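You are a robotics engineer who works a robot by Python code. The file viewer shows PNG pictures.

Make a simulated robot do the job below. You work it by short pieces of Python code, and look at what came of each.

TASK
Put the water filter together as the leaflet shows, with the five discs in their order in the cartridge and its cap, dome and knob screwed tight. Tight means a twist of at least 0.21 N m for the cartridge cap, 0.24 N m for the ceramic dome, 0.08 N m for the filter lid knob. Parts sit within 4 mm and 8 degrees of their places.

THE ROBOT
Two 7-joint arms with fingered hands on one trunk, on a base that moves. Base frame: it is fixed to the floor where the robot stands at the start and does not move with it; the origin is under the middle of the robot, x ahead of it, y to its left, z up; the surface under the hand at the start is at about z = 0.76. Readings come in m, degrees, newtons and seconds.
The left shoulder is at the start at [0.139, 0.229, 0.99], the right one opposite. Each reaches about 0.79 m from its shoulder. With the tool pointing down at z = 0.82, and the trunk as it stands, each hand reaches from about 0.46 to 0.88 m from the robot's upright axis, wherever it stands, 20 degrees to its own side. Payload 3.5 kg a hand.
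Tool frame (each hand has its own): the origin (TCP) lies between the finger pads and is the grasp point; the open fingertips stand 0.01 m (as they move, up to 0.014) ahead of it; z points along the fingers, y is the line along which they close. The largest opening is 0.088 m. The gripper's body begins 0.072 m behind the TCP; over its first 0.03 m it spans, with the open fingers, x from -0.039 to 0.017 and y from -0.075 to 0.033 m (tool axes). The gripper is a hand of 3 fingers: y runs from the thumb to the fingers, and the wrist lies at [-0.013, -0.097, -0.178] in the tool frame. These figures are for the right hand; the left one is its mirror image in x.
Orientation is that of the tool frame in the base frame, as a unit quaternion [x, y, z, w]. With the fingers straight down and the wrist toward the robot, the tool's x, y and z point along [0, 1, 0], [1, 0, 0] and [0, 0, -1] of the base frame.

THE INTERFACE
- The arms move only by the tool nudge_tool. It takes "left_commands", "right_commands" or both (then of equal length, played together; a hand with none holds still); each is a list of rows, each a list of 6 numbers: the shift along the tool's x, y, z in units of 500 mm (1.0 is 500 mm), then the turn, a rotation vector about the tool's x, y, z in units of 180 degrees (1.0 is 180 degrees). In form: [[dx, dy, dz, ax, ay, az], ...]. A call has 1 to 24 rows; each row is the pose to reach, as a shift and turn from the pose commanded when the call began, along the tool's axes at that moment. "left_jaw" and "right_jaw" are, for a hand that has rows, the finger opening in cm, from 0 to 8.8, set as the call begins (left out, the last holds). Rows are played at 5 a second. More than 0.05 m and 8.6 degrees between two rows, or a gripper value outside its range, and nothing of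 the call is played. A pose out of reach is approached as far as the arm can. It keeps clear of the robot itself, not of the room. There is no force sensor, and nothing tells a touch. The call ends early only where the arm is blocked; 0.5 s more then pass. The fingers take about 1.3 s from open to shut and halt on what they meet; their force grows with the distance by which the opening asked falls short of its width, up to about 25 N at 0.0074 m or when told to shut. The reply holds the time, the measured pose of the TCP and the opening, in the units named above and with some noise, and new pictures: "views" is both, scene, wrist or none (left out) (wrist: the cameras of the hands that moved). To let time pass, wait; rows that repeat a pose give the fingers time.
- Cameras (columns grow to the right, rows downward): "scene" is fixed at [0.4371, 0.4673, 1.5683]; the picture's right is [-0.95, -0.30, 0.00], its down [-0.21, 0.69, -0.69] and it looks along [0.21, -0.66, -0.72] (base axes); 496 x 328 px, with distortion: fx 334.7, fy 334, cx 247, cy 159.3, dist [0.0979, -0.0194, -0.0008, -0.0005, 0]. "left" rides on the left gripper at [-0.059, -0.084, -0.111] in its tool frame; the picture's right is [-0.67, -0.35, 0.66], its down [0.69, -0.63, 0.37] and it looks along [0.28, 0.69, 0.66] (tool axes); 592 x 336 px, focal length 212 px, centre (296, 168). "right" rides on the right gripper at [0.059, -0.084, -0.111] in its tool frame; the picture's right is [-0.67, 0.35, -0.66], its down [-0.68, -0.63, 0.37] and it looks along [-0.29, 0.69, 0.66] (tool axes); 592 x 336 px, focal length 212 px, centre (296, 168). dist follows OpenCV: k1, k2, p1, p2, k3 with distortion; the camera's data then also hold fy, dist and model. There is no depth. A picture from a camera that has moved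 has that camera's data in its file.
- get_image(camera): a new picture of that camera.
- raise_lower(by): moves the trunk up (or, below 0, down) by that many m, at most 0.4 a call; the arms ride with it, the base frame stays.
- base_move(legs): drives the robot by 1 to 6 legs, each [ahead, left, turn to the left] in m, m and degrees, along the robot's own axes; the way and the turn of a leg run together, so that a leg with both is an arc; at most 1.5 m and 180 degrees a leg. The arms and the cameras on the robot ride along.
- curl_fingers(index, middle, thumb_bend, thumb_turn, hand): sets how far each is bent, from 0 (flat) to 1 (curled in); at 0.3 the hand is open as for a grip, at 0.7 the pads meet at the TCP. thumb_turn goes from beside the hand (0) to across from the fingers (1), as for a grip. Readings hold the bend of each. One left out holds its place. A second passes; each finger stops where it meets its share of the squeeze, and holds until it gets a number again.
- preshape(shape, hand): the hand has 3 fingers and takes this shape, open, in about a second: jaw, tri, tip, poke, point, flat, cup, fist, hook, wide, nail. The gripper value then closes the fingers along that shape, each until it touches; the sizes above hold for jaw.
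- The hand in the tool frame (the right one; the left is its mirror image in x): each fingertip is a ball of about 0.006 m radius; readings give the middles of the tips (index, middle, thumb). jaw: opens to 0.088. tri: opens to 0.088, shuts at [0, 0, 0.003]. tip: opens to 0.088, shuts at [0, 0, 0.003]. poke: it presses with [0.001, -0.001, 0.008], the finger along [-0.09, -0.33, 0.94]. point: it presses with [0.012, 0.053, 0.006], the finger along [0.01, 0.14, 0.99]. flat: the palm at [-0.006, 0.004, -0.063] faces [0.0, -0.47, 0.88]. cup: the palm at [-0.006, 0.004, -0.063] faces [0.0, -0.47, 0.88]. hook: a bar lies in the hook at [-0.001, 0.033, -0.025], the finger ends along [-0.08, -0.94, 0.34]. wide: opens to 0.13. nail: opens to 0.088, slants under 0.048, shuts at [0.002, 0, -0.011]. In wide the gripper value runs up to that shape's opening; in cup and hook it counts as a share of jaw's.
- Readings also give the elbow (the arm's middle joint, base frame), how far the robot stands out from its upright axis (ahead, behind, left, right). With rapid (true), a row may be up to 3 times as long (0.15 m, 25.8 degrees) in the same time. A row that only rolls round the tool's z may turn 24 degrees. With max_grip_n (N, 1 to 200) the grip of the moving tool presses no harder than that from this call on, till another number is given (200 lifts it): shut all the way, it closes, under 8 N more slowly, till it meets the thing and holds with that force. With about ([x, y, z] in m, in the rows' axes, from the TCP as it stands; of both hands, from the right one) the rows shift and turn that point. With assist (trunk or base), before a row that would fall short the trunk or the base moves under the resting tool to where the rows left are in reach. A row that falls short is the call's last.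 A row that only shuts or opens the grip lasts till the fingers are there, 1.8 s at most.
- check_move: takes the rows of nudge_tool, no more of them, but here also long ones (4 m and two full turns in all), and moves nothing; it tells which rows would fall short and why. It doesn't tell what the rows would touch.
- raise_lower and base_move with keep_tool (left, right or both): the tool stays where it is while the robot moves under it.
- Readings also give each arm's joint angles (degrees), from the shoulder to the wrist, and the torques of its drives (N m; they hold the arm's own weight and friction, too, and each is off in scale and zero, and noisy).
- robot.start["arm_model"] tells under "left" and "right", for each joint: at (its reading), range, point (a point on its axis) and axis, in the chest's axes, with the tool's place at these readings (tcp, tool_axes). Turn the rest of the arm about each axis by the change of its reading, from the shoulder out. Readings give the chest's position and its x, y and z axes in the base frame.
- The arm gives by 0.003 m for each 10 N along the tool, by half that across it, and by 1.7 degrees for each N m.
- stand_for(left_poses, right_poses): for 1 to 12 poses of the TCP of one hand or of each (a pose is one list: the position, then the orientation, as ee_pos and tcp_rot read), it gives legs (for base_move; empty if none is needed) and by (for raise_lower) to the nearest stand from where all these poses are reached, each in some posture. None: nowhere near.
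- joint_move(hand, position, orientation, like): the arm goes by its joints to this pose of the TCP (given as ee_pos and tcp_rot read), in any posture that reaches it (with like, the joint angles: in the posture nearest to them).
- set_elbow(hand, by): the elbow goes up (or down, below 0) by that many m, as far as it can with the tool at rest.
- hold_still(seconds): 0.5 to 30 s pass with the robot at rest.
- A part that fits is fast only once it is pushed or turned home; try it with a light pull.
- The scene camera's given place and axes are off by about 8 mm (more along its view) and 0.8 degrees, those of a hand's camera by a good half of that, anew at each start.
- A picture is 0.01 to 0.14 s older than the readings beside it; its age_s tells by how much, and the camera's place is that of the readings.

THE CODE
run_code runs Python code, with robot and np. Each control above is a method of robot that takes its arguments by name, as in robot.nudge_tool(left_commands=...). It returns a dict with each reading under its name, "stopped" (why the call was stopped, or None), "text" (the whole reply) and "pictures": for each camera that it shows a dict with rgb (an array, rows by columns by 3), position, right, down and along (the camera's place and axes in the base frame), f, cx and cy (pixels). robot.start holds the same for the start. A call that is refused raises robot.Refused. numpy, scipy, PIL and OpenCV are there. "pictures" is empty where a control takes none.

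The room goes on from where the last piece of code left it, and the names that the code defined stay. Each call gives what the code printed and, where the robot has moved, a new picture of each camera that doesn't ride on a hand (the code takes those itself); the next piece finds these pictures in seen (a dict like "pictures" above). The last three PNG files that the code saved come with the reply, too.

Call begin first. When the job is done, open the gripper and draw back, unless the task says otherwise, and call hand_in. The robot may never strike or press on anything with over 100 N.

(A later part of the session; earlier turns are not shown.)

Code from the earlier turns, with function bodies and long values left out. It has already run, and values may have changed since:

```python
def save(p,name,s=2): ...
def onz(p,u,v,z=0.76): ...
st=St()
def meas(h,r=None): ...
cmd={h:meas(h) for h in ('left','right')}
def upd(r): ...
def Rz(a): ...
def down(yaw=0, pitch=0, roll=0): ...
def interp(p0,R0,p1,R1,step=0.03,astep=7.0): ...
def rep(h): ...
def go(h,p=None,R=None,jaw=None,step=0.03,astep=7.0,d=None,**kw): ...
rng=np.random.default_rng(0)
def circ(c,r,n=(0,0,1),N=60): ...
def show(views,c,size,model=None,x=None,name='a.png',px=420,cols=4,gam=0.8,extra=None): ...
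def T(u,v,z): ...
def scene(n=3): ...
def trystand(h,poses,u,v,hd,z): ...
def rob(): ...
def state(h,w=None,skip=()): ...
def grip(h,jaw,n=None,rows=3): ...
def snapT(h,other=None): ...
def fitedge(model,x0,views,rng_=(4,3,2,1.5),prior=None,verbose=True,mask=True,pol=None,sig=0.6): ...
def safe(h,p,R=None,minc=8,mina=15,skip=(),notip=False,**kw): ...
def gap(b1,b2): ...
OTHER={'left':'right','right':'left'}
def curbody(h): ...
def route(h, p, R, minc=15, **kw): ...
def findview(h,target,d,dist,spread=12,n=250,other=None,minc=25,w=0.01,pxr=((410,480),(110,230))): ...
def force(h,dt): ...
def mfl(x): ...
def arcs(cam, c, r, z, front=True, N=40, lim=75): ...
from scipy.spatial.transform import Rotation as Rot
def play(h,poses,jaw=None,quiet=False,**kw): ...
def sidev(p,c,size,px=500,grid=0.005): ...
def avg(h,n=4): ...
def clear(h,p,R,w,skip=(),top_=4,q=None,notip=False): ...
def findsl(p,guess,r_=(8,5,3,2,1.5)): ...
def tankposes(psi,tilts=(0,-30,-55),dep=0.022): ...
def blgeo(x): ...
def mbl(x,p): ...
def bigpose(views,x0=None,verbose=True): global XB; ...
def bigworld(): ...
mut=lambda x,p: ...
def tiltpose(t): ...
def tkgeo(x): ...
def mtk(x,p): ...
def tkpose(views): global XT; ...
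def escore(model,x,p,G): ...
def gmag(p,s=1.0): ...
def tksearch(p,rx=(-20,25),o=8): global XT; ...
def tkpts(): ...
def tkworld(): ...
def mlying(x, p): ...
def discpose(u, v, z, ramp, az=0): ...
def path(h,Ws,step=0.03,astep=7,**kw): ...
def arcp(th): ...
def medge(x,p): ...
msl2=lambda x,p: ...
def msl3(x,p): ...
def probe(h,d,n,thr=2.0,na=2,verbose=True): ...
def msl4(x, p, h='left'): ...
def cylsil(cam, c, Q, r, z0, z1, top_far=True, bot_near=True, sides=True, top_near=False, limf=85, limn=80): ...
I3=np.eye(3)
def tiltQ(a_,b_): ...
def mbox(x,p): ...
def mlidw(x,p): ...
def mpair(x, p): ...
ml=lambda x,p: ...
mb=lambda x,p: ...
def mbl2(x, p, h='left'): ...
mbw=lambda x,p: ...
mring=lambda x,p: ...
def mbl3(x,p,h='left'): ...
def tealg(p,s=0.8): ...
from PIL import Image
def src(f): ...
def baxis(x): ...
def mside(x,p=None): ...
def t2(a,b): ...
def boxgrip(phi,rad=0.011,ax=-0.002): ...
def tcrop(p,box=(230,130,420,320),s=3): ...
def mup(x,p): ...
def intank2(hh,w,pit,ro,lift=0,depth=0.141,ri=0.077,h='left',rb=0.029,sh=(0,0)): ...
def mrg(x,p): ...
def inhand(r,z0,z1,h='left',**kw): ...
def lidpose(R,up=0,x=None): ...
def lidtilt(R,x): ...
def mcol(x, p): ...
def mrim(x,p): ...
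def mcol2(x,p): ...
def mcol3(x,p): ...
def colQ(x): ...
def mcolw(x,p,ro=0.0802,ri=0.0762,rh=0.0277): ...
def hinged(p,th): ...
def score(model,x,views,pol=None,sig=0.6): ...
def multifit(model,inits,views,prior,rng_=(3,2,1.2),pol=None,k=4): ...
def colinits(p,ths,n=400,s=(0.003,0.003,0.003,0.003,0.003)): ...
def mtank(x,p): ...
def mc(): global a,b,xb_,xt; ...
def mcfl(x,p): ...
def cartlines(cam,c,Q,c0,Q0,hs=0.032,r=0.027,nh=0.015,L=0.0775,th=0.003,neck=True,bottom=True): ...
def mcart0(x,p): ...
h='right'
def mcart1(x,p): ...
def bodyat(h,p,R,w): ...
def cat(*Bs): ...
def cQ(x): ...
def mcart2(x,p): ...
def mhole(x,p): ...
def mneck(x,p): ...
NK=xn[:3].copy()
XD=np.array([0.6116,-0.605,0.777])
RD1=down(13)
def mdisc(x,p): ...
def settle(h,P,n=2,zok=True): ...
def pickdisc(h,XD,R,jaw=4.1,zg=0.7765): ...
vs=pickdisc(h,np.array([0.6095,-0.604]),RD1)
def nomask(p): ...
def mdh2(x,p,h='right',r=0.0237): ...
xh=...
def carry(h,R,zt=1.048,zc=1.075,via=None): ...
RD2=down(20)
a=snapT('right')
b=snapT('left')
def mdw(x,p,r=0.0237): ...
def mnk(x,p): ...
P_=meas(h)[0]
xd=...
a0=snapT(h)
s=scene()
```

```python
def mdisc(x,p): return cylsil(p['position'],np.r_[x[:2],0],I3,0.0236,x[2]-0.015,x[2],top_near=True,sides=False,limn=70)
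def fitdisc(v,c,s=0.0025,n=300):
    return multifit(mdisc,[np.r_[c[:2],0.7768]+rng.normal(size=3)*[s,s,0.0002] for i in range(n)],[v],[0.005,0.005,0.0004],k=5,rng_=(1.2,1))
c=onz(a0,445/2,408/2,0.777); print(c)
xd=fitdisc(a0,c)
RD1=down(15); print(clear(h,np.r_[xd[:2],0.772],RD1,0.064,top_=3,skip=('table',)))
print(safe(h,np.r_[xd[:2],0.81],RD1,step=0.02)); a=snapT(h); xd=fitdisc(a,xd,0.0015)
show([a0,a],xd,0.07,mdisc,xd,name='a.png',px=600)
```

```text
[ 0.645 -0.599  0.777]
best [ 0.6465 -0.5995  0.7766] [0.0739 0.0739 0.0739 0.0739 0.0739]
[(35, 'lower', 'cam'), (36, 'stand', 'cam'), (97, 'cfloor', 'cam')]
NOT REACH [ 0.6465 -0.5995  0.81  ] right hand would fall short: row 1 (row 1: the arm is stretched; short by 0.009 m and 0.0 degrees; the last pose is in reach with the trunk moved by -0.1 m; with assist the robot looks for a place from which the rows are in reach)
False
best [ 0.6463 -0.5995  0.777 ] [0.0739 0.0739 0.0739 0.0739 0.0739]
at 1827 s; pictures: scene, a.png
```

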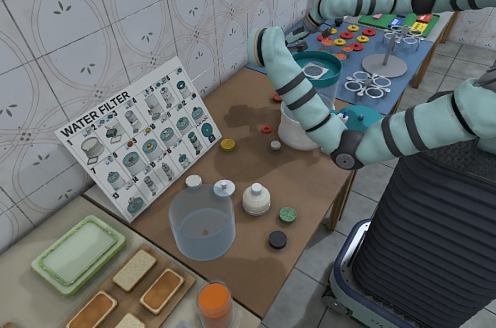

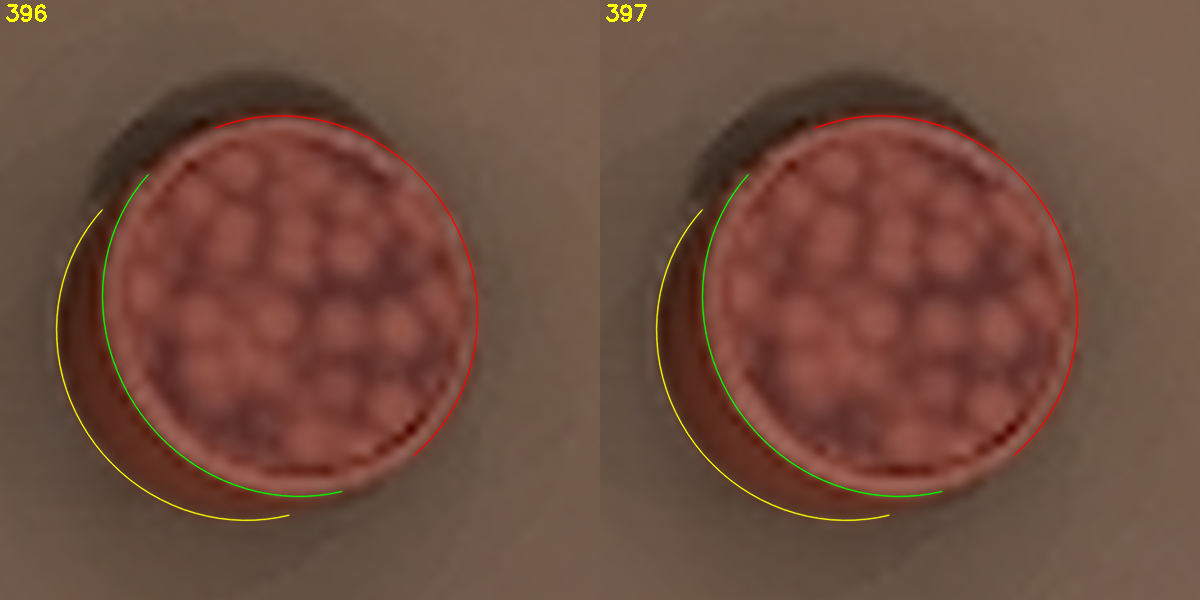

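```python
trystand('right',[(np.r_[xd[:2],1.075],RD1),(np.r_[xd[:2],0.772],RD1),(NK+[0,0,0.05],RD2),(NK+[0,0,0.01],RD2)],*rob(),1.175)
trystand('left',[cmd['left']],*rob(),1.175)
r=upd(robot.raise_lower(by=-0.06,keep_tool='both')); print(r['stopped'],r['chest position'])
for k in cmd: rep(k); state(k)
```

```text
(np.float64(0.13788523234271993), np.float64(-0.26904212068334976), -17.9, 1.175)  | ok  [ 82  37 -43  65  93 -87  32] (167, 'pole') | ok  [ 62  19 -47  39  74 -48   1] (83, 'lower') | ok  [  79   35  -46  107   93 -104   74] (152, 'pole') | ok  [  74   34  -48  108   86 -101   72] (130, 'pole')
(np.float64(0.13788523234271993), np.float64(-0.26904212068334976), -17.9, 1.175)  | ok  [ 55  58 -28 101 103 -68  35] (220, 'orange')
None [0.0607, -0.3011, 1.1735]
left p [ 0.6254 -0.3203  1.0736] err mm [1.4 1.1 3. ] deg 0.4 w 0.0201 q [50.0, 19.8, 10.8, 101.2, 95.9, -120.5, 42.7] t 1828.2
clear [(80, 'lower', 'tip'), (95, 'cfloor', 'tip'), (128, 'neck', 'tip'), (201, 'stand', 'tip')] arm (156, 'dome') elbow [0.4298 0.0304 0.988 ] chest z 1.1735
right p [ 0.6113 -0.6154  0.929 ] err mm [-0.3 -0.4  2. ] deg 0.2 w 0.066 q [65.4, 41.3, -47.7, 78.5, 79.9, -72.0, 33.5] t 1828.2
clear [(52, 'lower', 'cam'), (63, 'cfloor', 'cam'), (107, 'neck', 'cam'), (116, 'stand', 'tip')] arm (84, 'pole') elbow [ 0.4516 -0.6373  1.0837] chest z 1.1735
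at 1828 s; pictures: scene
```

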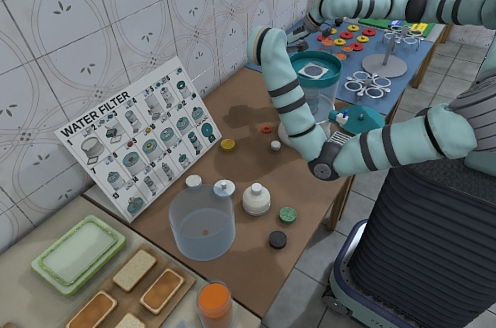

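```python
def pickdisc(h,xd,R,jaw=3.85,up=0.003):
    assert safe(h,np.r_[xd[:2],0.81],R,step=0.02,jaw=6.2)
    v=snapT(h); xd=fitdisc(v,xd,0.0012,150)
    go(h,np.r_[xd[:2],0.7765],R,step=0.01,quiet=True)
    e=settle(h,np.r_[xd[:2],0.7765]); go(h,d=e*0.8+[0,0,-0.002],quiet=True)
    grip(h,5.3)
    p0,t0,_=avg(h,2)
    for i in range(6):
        go(h,d=[0,0,-0.0012],quiet=True); p,t,w=avg(h,1); F=force(h,t-t0); print('   ',p.round(4),F.round(1))
        if F[2]<-1.5: break
    fz=-F[2]; go(h,d=[0,0,fz*0.0003+up]); print('grip z',avg(h,2)[0])
    grip(h,4.6); grip(h,jaw)
    v0=snapT(h); go(h,d=[0,0,0.008],step=0.004,quiet=True); v1=snapT(h)
    P,R_=cmd[h]; play(h,[(P+[0,0,z],R_) for z in (0.02,0.02,0,0,0.02,0.02,0,0)],quiet=True); upd(robot.hold_still(seconds=2)); v2=snapT(h); print(st.r[h+'_grip_width'],st.r[h+'_fingertips'])
    bx=(200,150,350,300) if h=='right' else (242,150,392,300)
    Image.fromarray(np.hstack([tcrop(x,bx,4) for x in (v0,v1,v2)])).save('a.png'); return v0,v1,v2
vs=pickdisc(h,xd,RD1)
for v_ in vs: xh=multifit(mdh2,[np.r_[0,0,0.015,0,0]+rng.normal(size=5)*[0.002,0.002,0.003,0.002,0.002] for i in range(300)],[nomask(v_)],[0.003,0.003,0.004,0.005,0.005],k=5,rng_=(1.5,1))
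```

```text
right p [ 0.6466 -0.6003  0.8091] err mm [ 0.3 -0.8 -0.9] deg 0.2 w 0.0615 q [63.0, 25.8, -49.6, 51.7, 73.9, -54.1, 12.0] t 1830.0
best [ 0.6452 -0.5971  0.7765] [0.0675 0.0675 0.0676 0.0675 0.0677]
  off [0.2 0.8 0.5]
right p [ 0.6446 -0.5973  0.7736] err mm [-0.8 -0.8 -1.3] deg 0.2 w 0.0532 q [61.8, 22.0, -49.7, 44.9, 72.9, -48.7, 6.5] t 1834.8
   tips [[0.0067, 0.0332, 0.0031], [-0.0066, 0.033, 0.003], [0.0003, -0.0331, 0.0033]] bend [0.45, 0.46, 0.46, 0.99]
    [ 0.6446 -0.5973  0.7735] [-0.1  0.1 -0. ]
    [ 0.6457 -0.5973  0.7733] [-0.3  0.   0.1]
    [ 0.6456 -0.5977  0.7711] [-0.   0.1 -0. ]
    [ 0.6447 -0.5972  0.7708] [-0.1  0.1 -0.2]
    [ 0.6467 -0.5975  0.7704] [-0.3  0.4 -1.5]
right p [ 0.645  -0.5959  0.7737] err mm [-0.4  0.6  1.3] deg 0.2 w 0.0534 q [61.7, 21.7, -49.7, 44.4, 72.8, -48.4, 6.0] t 1841.4
grip z [ 0.645  -0.5959  0.7737]
right p [ 0.645  -0.596   0.7737] err mm [-0.4  0.5  1.3] deg 0.2 w 0.0458 q [61.7, 21.7, -49.6, 44.3, 72.9, -48.4, 6.0] t 1843.4
   tips [[0.0066, 0.0292, 0.0028], [-0.0077, 0.0289, 0.0024], [-0.0005, -0.0296, 0.0029]] bend [0.49, 0.49, 0.49, 1.0]
right p [ 0.645  -0.596   0.7736] err mm [-0.4  0.5  1.2] deg 0.2 w 0.0404 q [61.7, 21.7, -49.6, 44.3, 72.9, -48.4, 6.0] t 1844.7
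   tips [[0.0078, 0.0258, 0.0032], [-0.0069, 0.0269, 0.0032], [0.0004, -0.0271, 0.0033]] bend [0.51, 0.51, 0.52, 1.0]
0.0403 [[0.0065, 0.026, 0.0036], [-0.0067, 0.0263, 0.0034], [0.0004, -0.027, 0.0029]]
best [-0.0042  0.0061  0.018  -0.0017  0.0002] [0.0637 0.0658 0.0661 0.0679 0.0659]
best [-0.0028  0.005   0.0158 -0.001  -0.    ] [0.0683 0.0661 0.0685 0.0644 0.0624]
best [-0.0043  0.0062  0.0175 -0.0015  0.0012] [0.0666 0.0671 0.0549 0.0663 0.0523]
at 1851 s; pictures: scene, a.png
```

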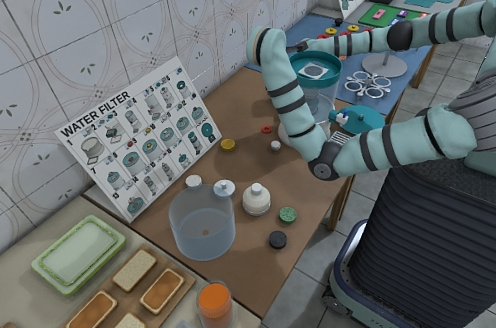

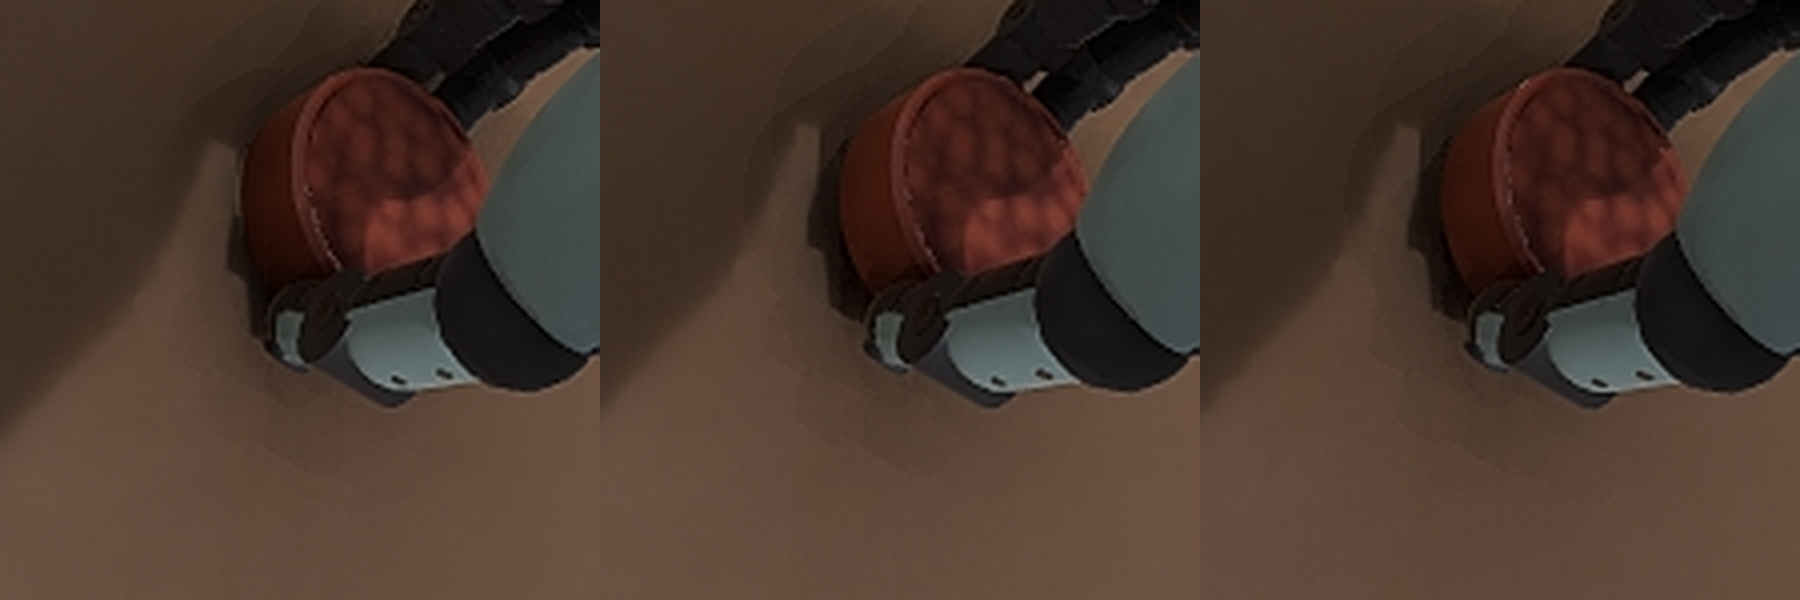

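```python
ok=carry(h,RD2,via=[-0.005,-0.015],zt=1.044); print(st.r['right_grip_width'])
def mdw(x,p):
    Q=colQ(x); return cylsil(p['position'],np.array(x[:3]),Q,x[5],0,x[6],top_far=p['h']!=hh_,top_near=True,sides=True,limn=70,limf=60)
def lookdisc(h,dz=0.0125,r=0.0232,pr=0.001):
    global a,b,xd,hh_
    hh_=h; a=snapT('right'); b=snapT('left'); P_=meas(h)[0]
    xd=multifit(mdw,[np.r_[P_-[0,0,dz],0,0,r,0.015]+rng.normal(size=7)*([0.0013]*5+[0,0]) for i in range(300)],[a,b],[0.003,0.003,0.003,0.005,0.005,pr,pr],k=6,rng_=(1.5,1))
    print('to neck',((xd[:3]-NK)*1000).round(1),'to tcp',((xd[:3]-P_)*1000).round(1))
    show([a,b],NK+[0,0,0.008],0.075,lambda x,p:mdw(xd,p)+[circ(NK,0.025),circ(NK,0.0272)],None,name='a.png',px=800)
    show([a,b],NK+[0,0,0.008],0.075,name='b.png',px=800)
lookdisc(h)
```

```text
[(34, 'lower', 'cam'), (36, 'lower', 'tip'), (27, 'cfloor', 'tip')] [np.float64(0.241), np.float64(0.099), np.float64(0.094)]
right p [ 0.5153 -0.4326  1.0438] err mm [ 0.3 -0.4 -0.2] deg 0.0 w 0.04 q [81.7, 39.2, -55.4, 109.0, 88.9, -93.6, 73.9] t 1856.6
0.04
best [ 0.5151 -0.4344  1.0334 -0.0003  0.0004  0.0236  0.0147] [0.0793 0.0795 0.0793 0.0794 0.0795 0.0796]
to neck [ 0.2 -2.2  9.6] to tcp [ -0.2  -1.8 -10.5]
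at 1858 s; pictures: scene, a.png, b.png
```

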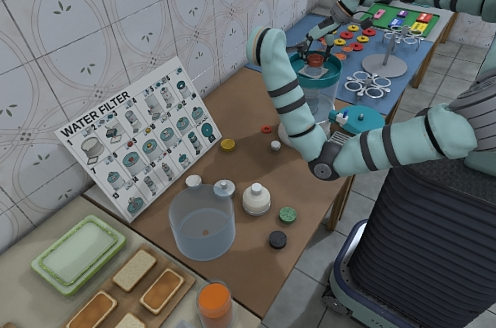

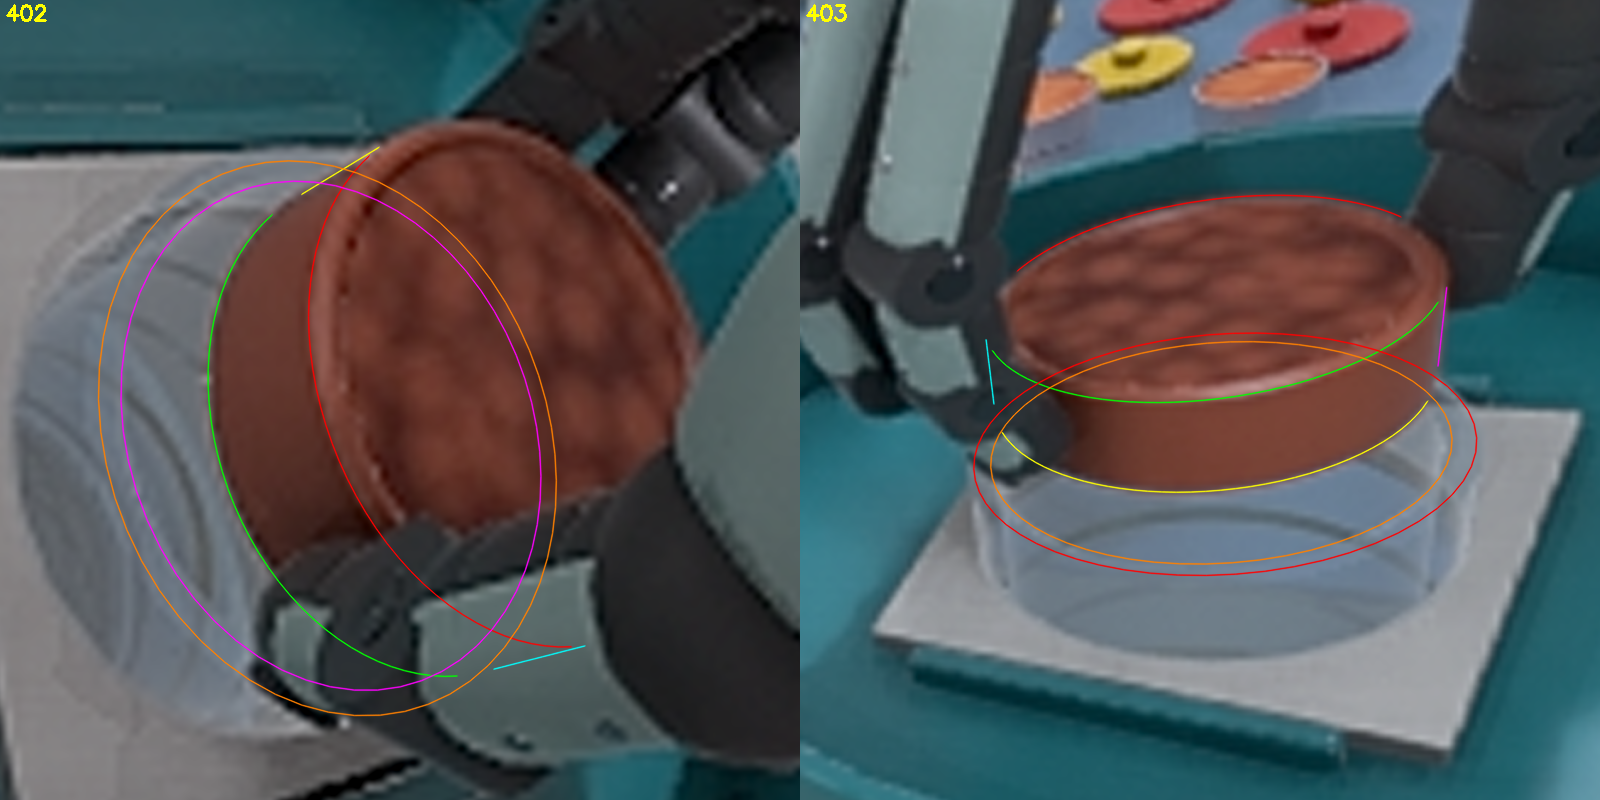

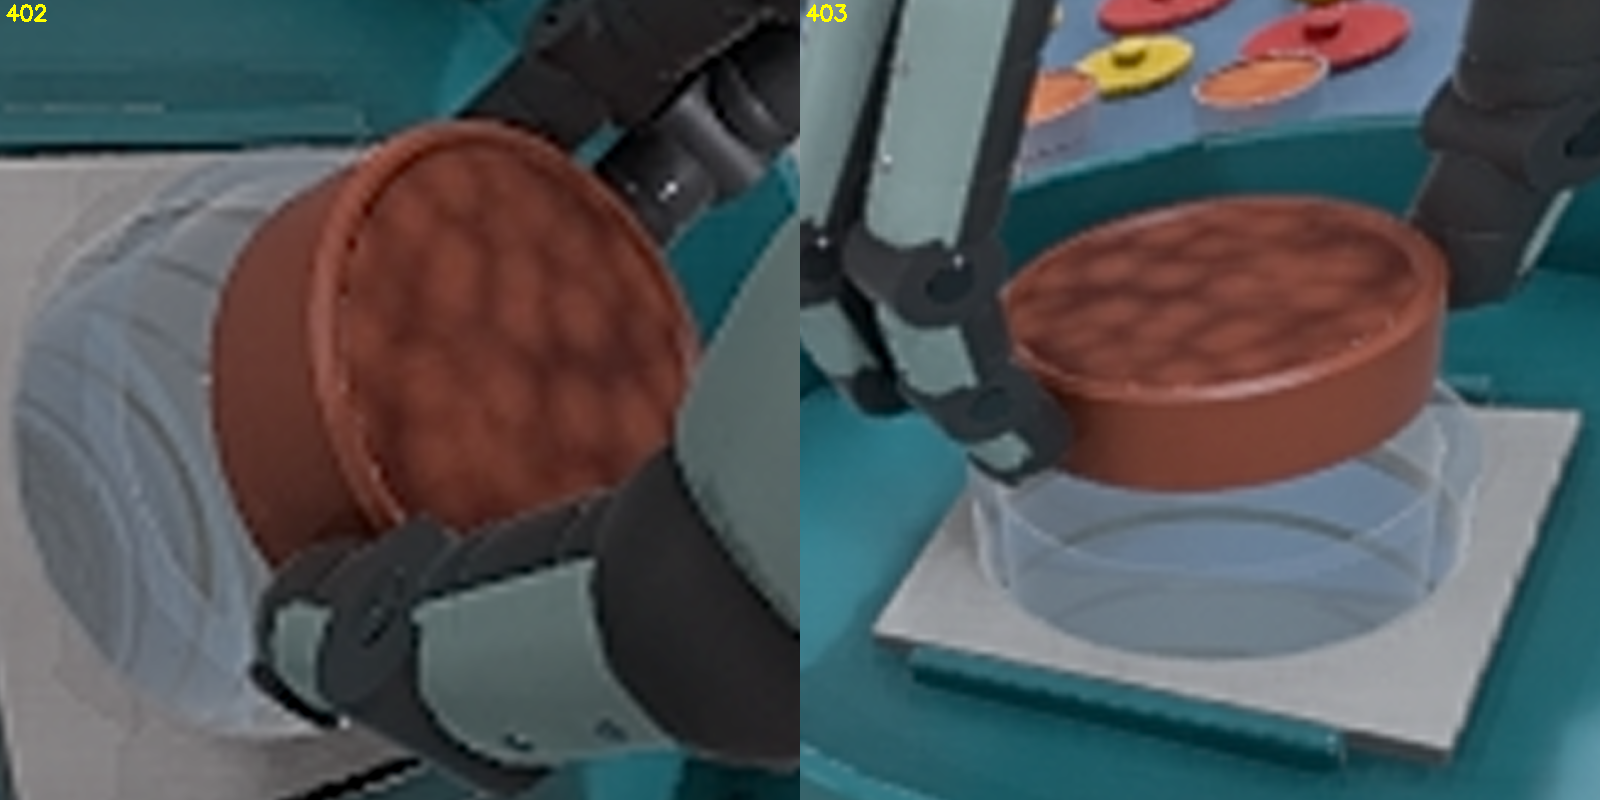

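```python
def mnk(x,p):
    cam=p['position']; c=np.r_[x[:2],x[2]-0.016]; L=[arcs(cam,x[:2],0.0271,x[2]-0.016,front=True,lim=60)]; t=np.linspace(-0.9,0.9,14)
    for k in range(4):
        n=Rz(-22.2+90*k)@np.array([1,0,0.]); e=np.cross([0,0,1.],n)
        if (cam-c)[:2]@n[:2]>-0.03: L.append(c+0.033*(n[None]+t[:,None]*e[None]))
    return L
def fitneck():
    x=fitedge(mnk,NK,[a,b],rng_=(1.5,1),prior=[0.003,0.003,0.002]); print('disc-neck',((xd[:3]-x)*1000).round(1)); return x
xn2=fitneck()
e=xn2-xd[:3]
go(h,d=[e[0],e[1],e[2]+0.003],step=0.004)
lookdisc(h,dz=0.0105,r=0.0235,pr=0.0003); xn2=fitneck()
```

```text
fit [ 0.515  -0.4313  1.0247] [(74, 0.14), (68, 0.1)]
disc-neck [ 0.1 -3.1  8.7]
right p [ 0.5152 -0.4289  1.0379] err mm [ 0.3  0.3 -0.4] deg 0.0 w 0.0401 q [81.3, 38.7, -55.9, 109.0, 87.9, -93.3, 74.2] t 1858.5
best [ 0.515  -0.4328  1.0265  0.0005  0.0011  0.0233  0.016 ] [0.0745 0.0702 0.0693 0.0697 0.068  0.0667]
to neck [ 0.  -0.6  2.7] to tcp [ -0.2  -3.7 -11.4]
fit [ 0.5148 -0.4322  1.0238] [(58, 0.27), (68, 0.14)]
disc-neck [ 0.2 -0.6  2.7]
at 1860 s; pictures: scene, a.png, b.png
```

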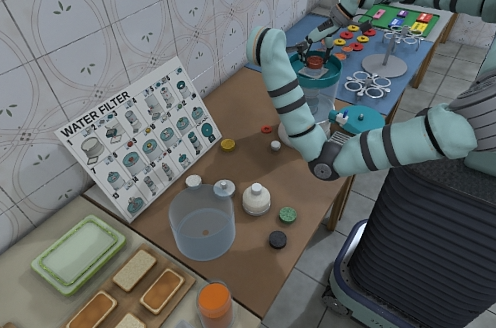

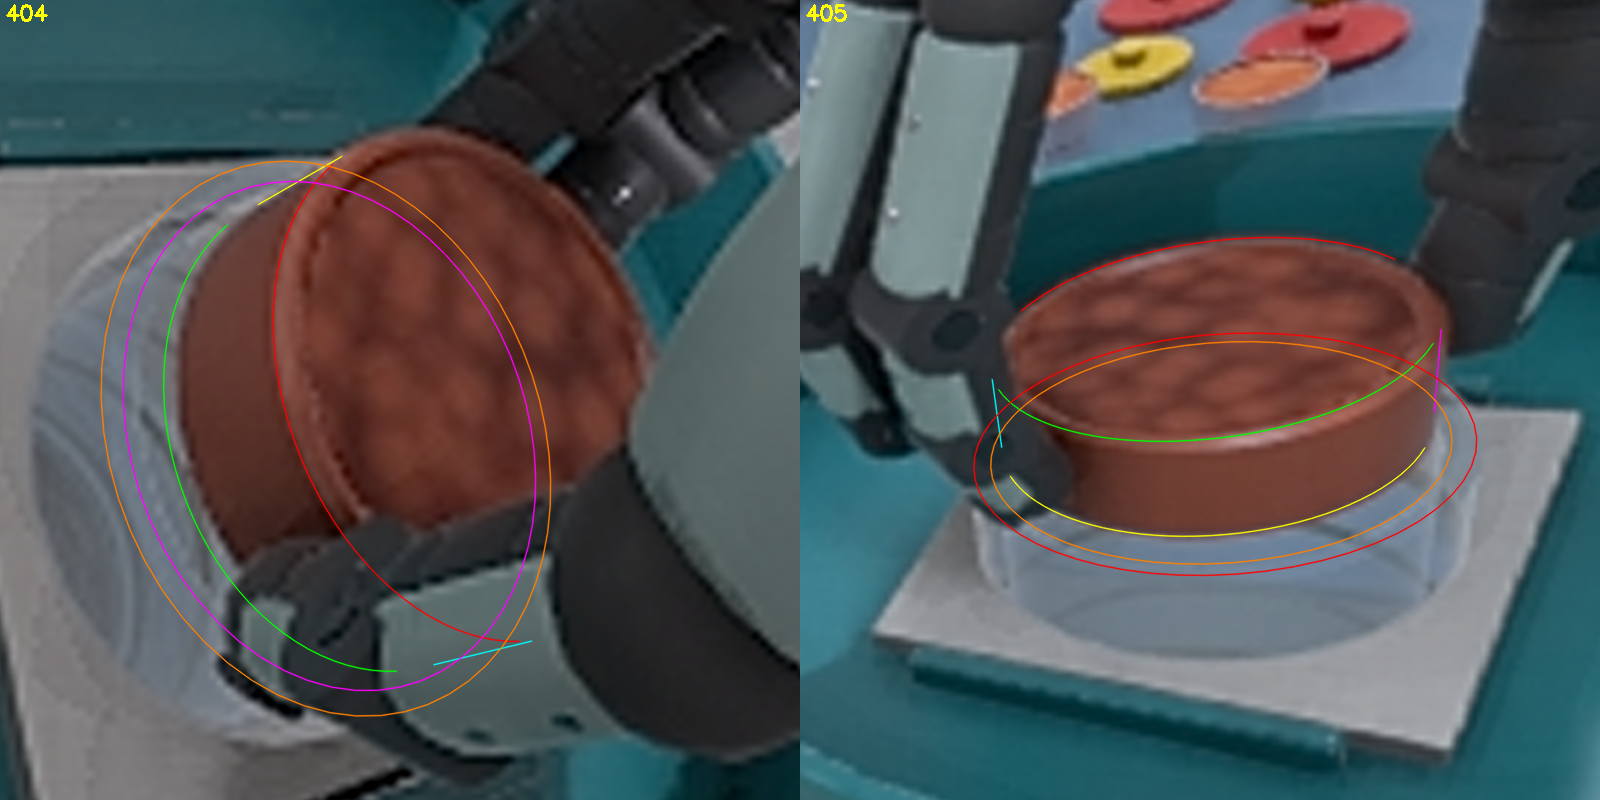

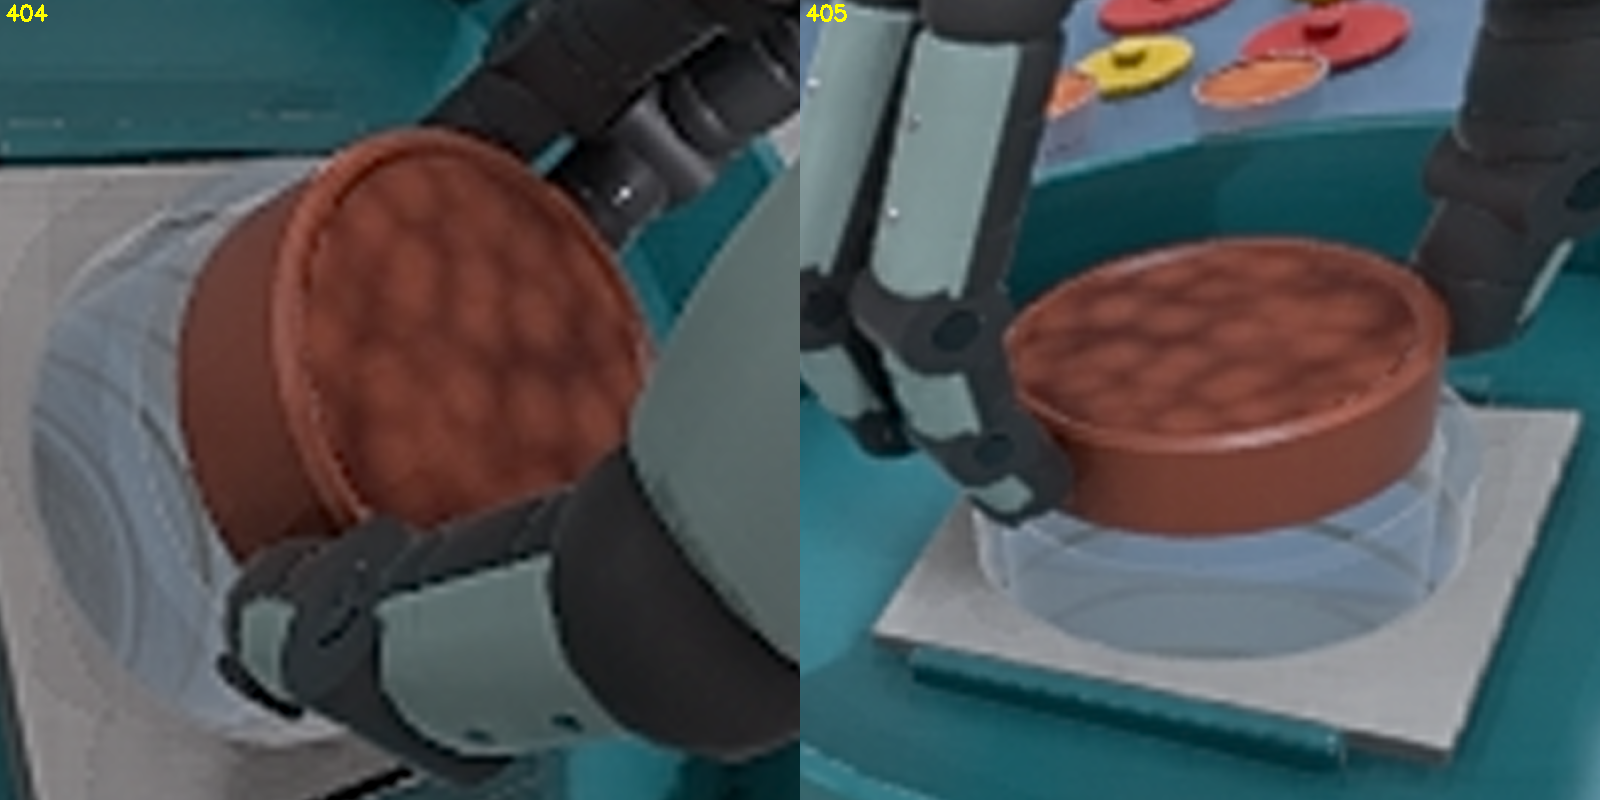

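```python
go(h,d=[-0.0003,-0.0005,-0.001])
probe(h,[0,0,-0.001],7,thr=1.3,na=1)
a=snapT('right'); b=snapT('left'); show([a,b],NK+[0,0,0.005],0.065,name='b.png',px=850)
```

```text
right p [ 0.5147 -0.4303  1.0383] err mm [ 0.1 -0.6  1. ] deg 0.0 w 0.0402 q [81.1, 38.8, -55.9, 109.2, 87.9, -93.3, 74.2] t 1860.1
  p [ 0.5142 -0.4299  1.0367] lag -0.6 F [-0.1 -0.1  0.1] w 0.0405
  p [ 0.5138 -0.4303  1.0366] lag 0.3 F [-0.2 -0.2  0.2] w 0.0397
  p [ 0.5133 -0.4302  1.0339] lag -1.4 F [-0.1 -0.1  0.2] w 0.0402
  p [ 0.5151 -0.4296  1.0338] lag -0.5 F [-0.1  0.1 -0.7] w 0.0396
  p [ 0.5141 -0.4307  1.0335] lag 0.2 F [-0.1 -0.5 -3.2] w 0.0406
at 1868 s; pictures: scene, b.png
```

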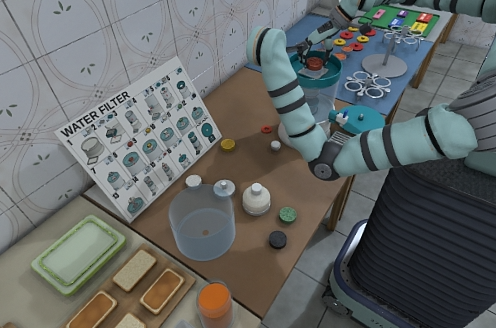

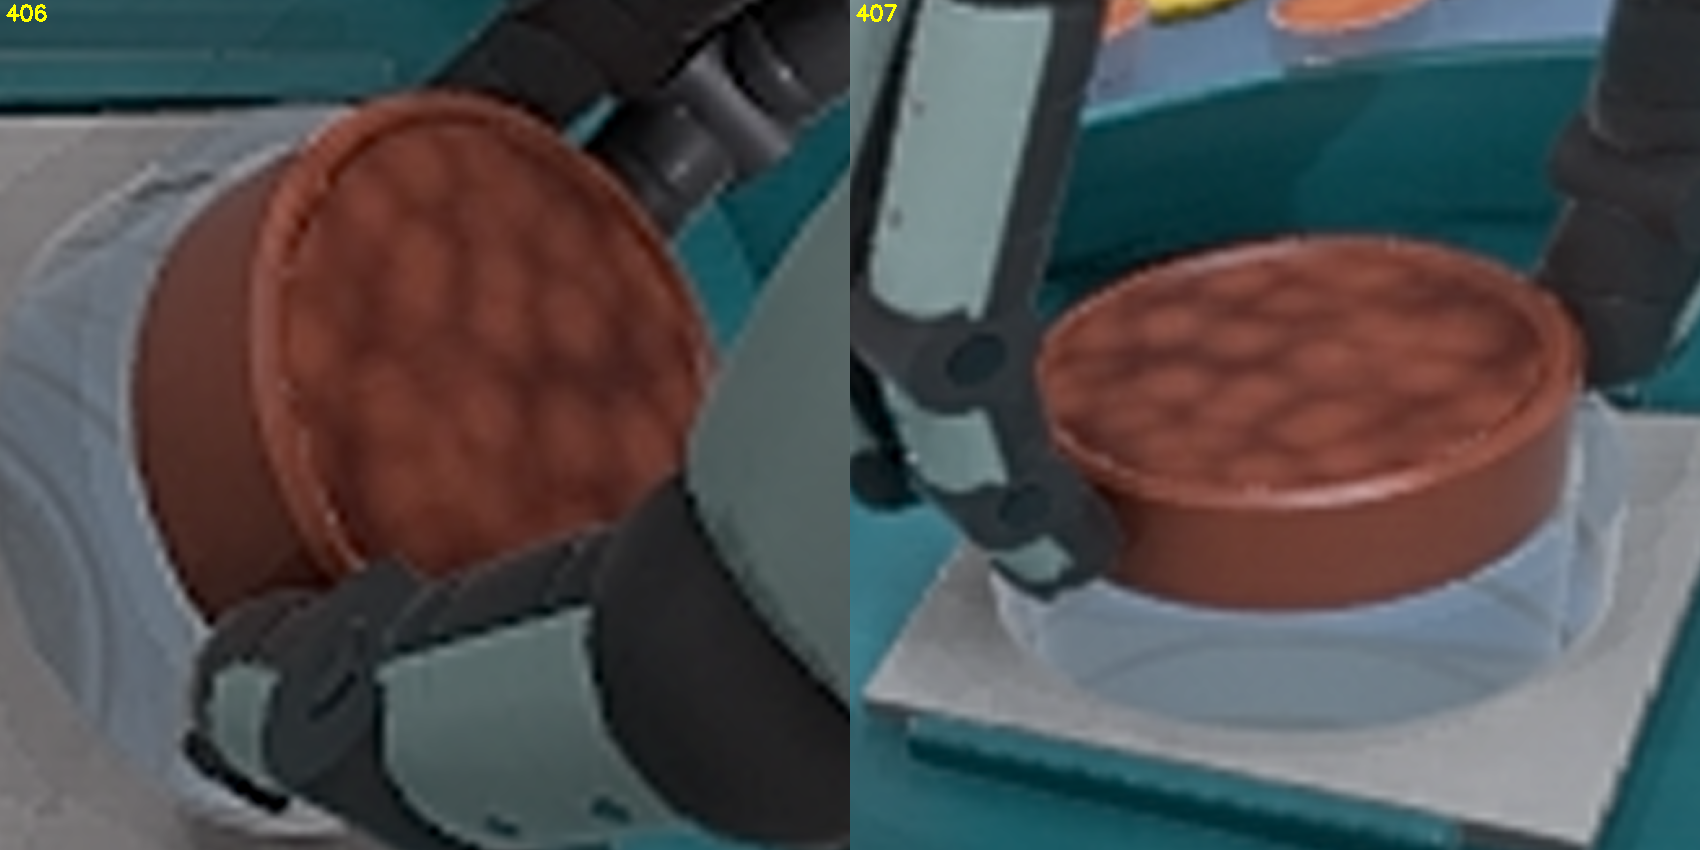

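```python
def snapN(h,n=4):
    ps=[snapT(h) for i in range(n)]; q=dict(ps[-1]); q['rgb']=np.mean([p['rgb'].astype(float) for p in ps],0).round().astype(np.uint8); q.pop('_g',None); return q
def zoom(p,c,size,px=850,st_=True):
    im=show([p],c,size,name=None,px=px,gam=1.0).astype(float)
    lo,hi=np.percentile(im,1),np.percentile(im,99.5); return np.clip((im-lo)/(hi-lo)*255,0,255).astype(np.uint8)
a=snapN('right'); b=snapN('left')
Image.fromarray(np.hstack([zoom(a,NK+[-0.018,0.008,0.002],0.036),zoom(b,NK+[-0.002,0.022,0.002],0.04)])).save('a.png')
```

```text
at 1872 s; pictures: scene, a.png
```

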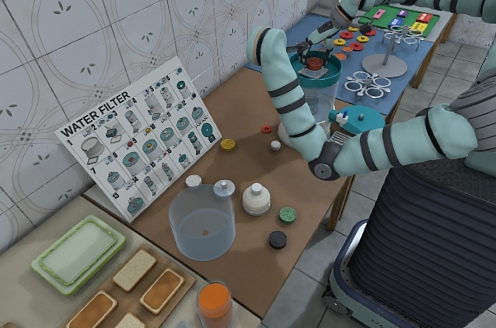

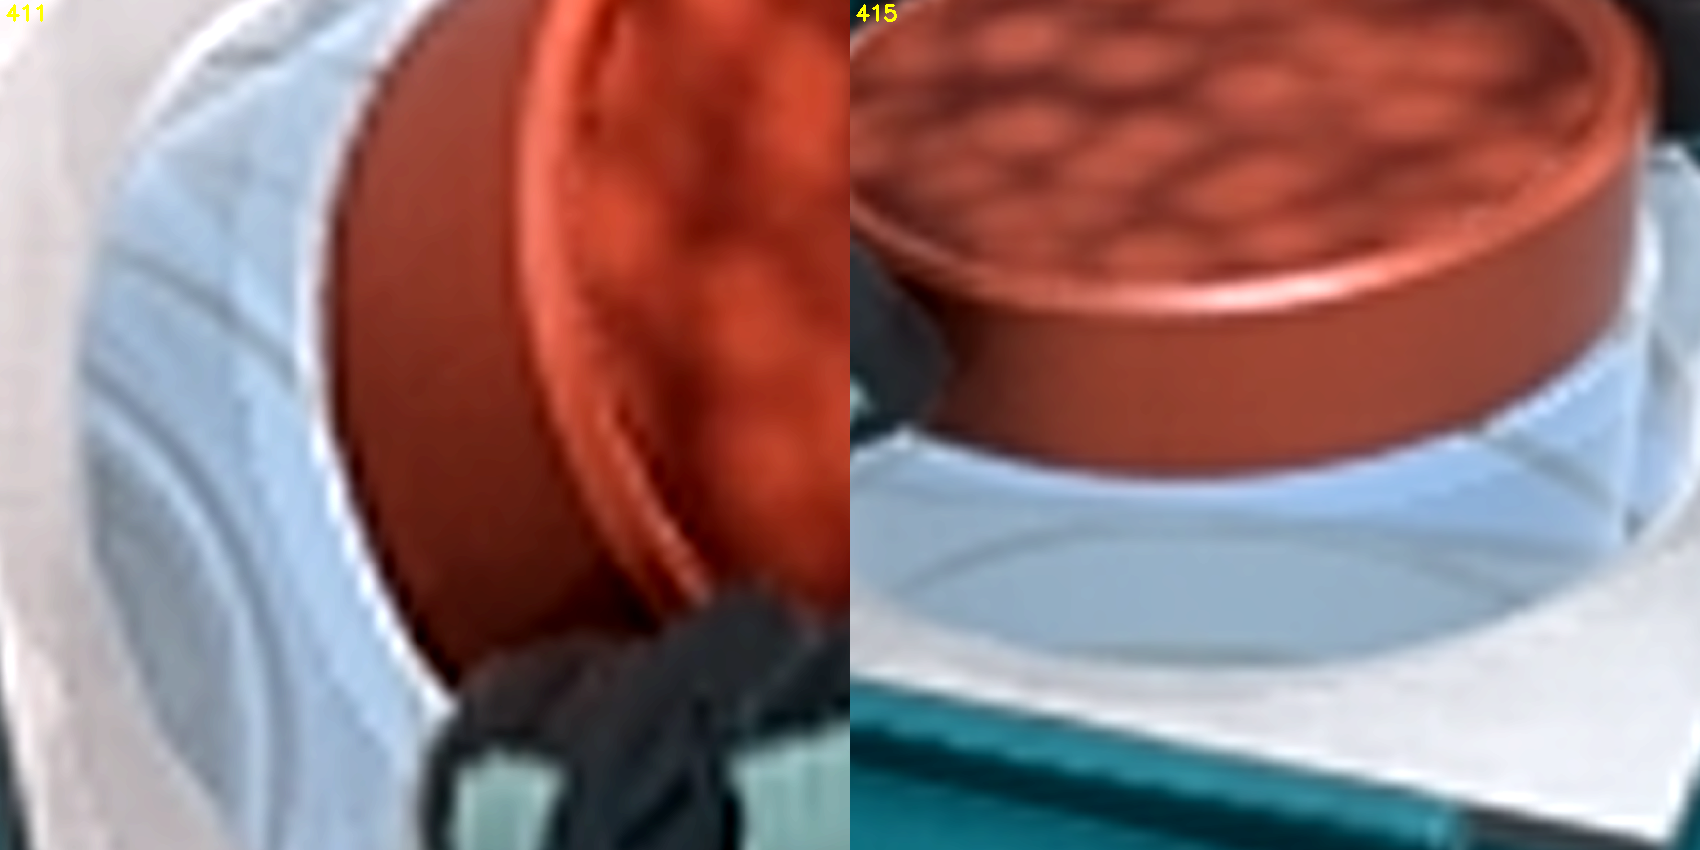

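```python
go(h,d=[0,0,0.0012]); print(avg(h,1)[0])
grip(h,6.0)
go(h,d=[0,0,0.04],step=0.012)
a=snapT('right'); b=snapT('left')
show([a,b],NK-[0,0,0.045],0.13,name='a.png',px=850)
```

```text
right p [ 0.5146 -0.43    1.0338] err mm [ 0.  -0.3  0.3] deg 0.2 w 0.04 q [80.7, 38.6, -56.1, 109.0, 87.1, -92.9, 73.9] t 1872.4
[ 0.5143 -0.4297  1.0338]
right p [ 0.5142 -0.4297  1.0333] err mm [-0.4 -0.  -0.2] deg 0.0 w 0.0611 q [80.7, 38.6, -56.1, 109.2, 87.2, -93.0, 74.1] t 1874.5
   tips [[0.007, 0.0345, 0.0041], [-0.007, 0.0363, 0.0041], [-0.0006, -0.0371, 0.0028]] bend [0.43, 0.42, 0.43, 0.99]
right p [ 0.5133 -0.4296  1.0754] err mm [-1.3  0.1  1.9] deg 0.1 w 0.0617 q [86.0, 39.7, -54.7, 108.1, 93.7, -95.4, 75.0] t 1875.7
at 1877 s; pictures: scene, a.png
```

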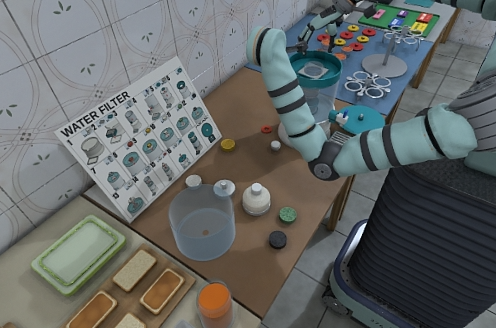

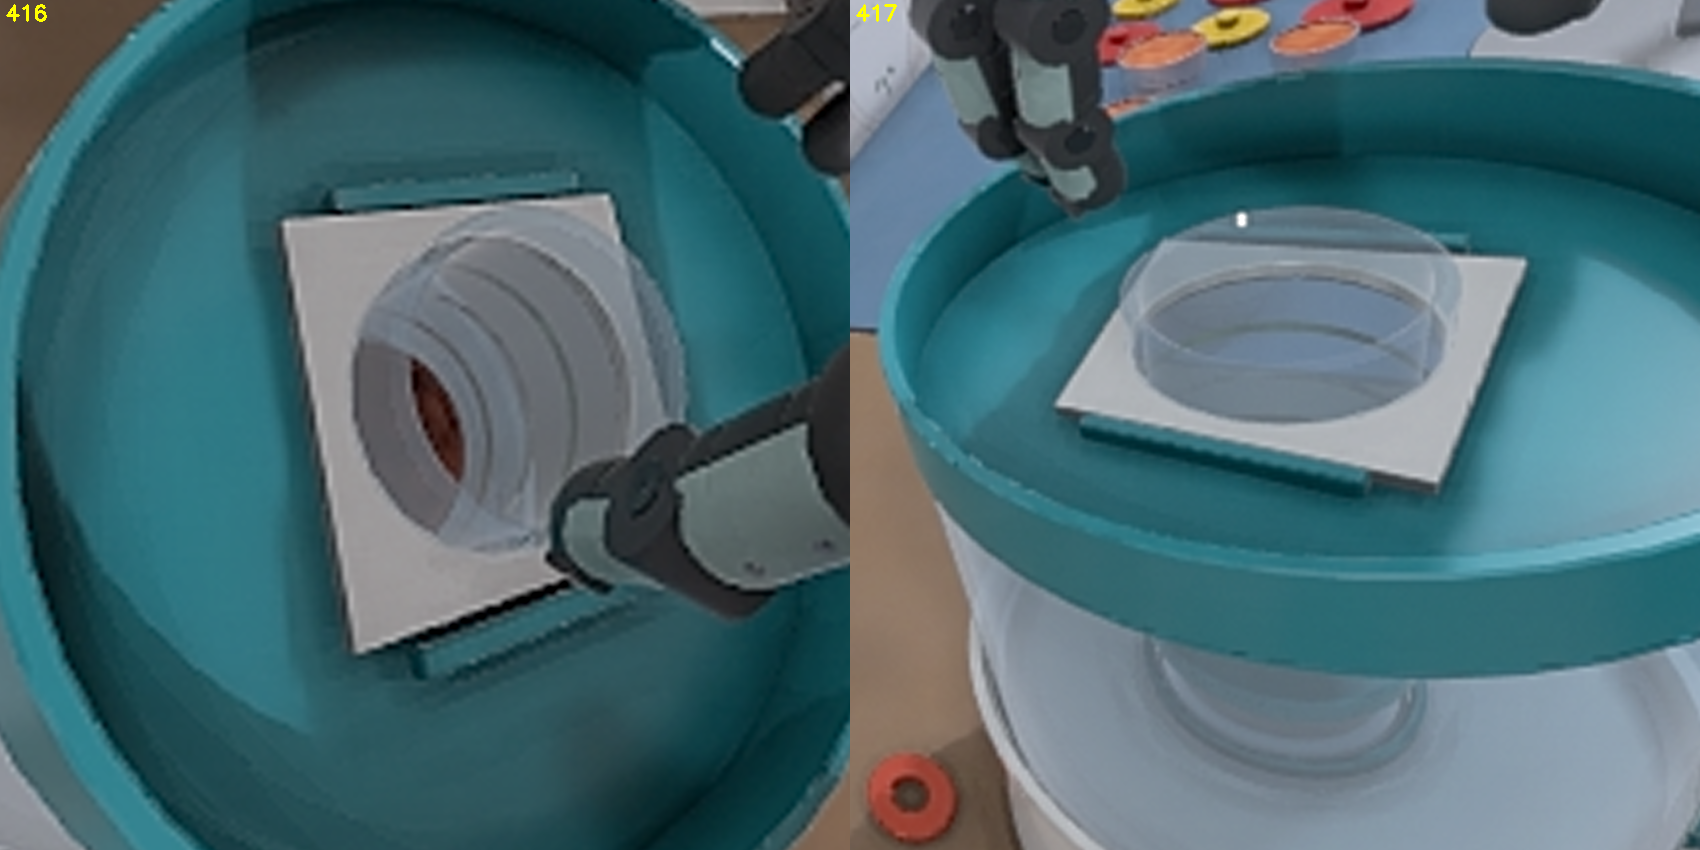

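```python
RL=down(-40)
print(route('left',T(0.70,-0.03,1.07),RL))
OB=cat(bodyat('left',NK+[0,0,0.01],RL,0.07),bodyat('left',NK+[0,0,0.06],RL,0.07))
v=findview('right',NK-[0,0,0.025],np.array([0.1,1,-0.33]),0.25,other=OB,minc=35,n=700,spread=8,pxr=((400,460),(120,200)))
print(route('right',*v)); a=snapN('right',2)
save(a,'a.png',2)
Image.fromarray(sidev(a,np.r_[NK[:2],0.975],0.13,px=910)).save('b.png')
```

```text
left p [ 0.6609 -0.2328  1.0712] err mm [0.3 0.5 1.2] deg 0.3 w 0.0201 q [53.7, 34.4, 1.9, 100.2, 94.4, -133.9, 53.3] t 1878.5
True
view [ 0.7361 -0.3814  1.0054] [ 61.  34. -25.  55. 140. -85. -21.] clear 71 gap 106
right p [ 0.5921 -0.5796  1.0062] err mm [-0.4  0.3  0.8] deg 0.3 w 0.0609 q [60.0, 33.3, -22.0, 57.4, 136.6, -86.5, -18.1] t 1881.6
True
at 1883 s; pictures: scene, a.png, b.png
```

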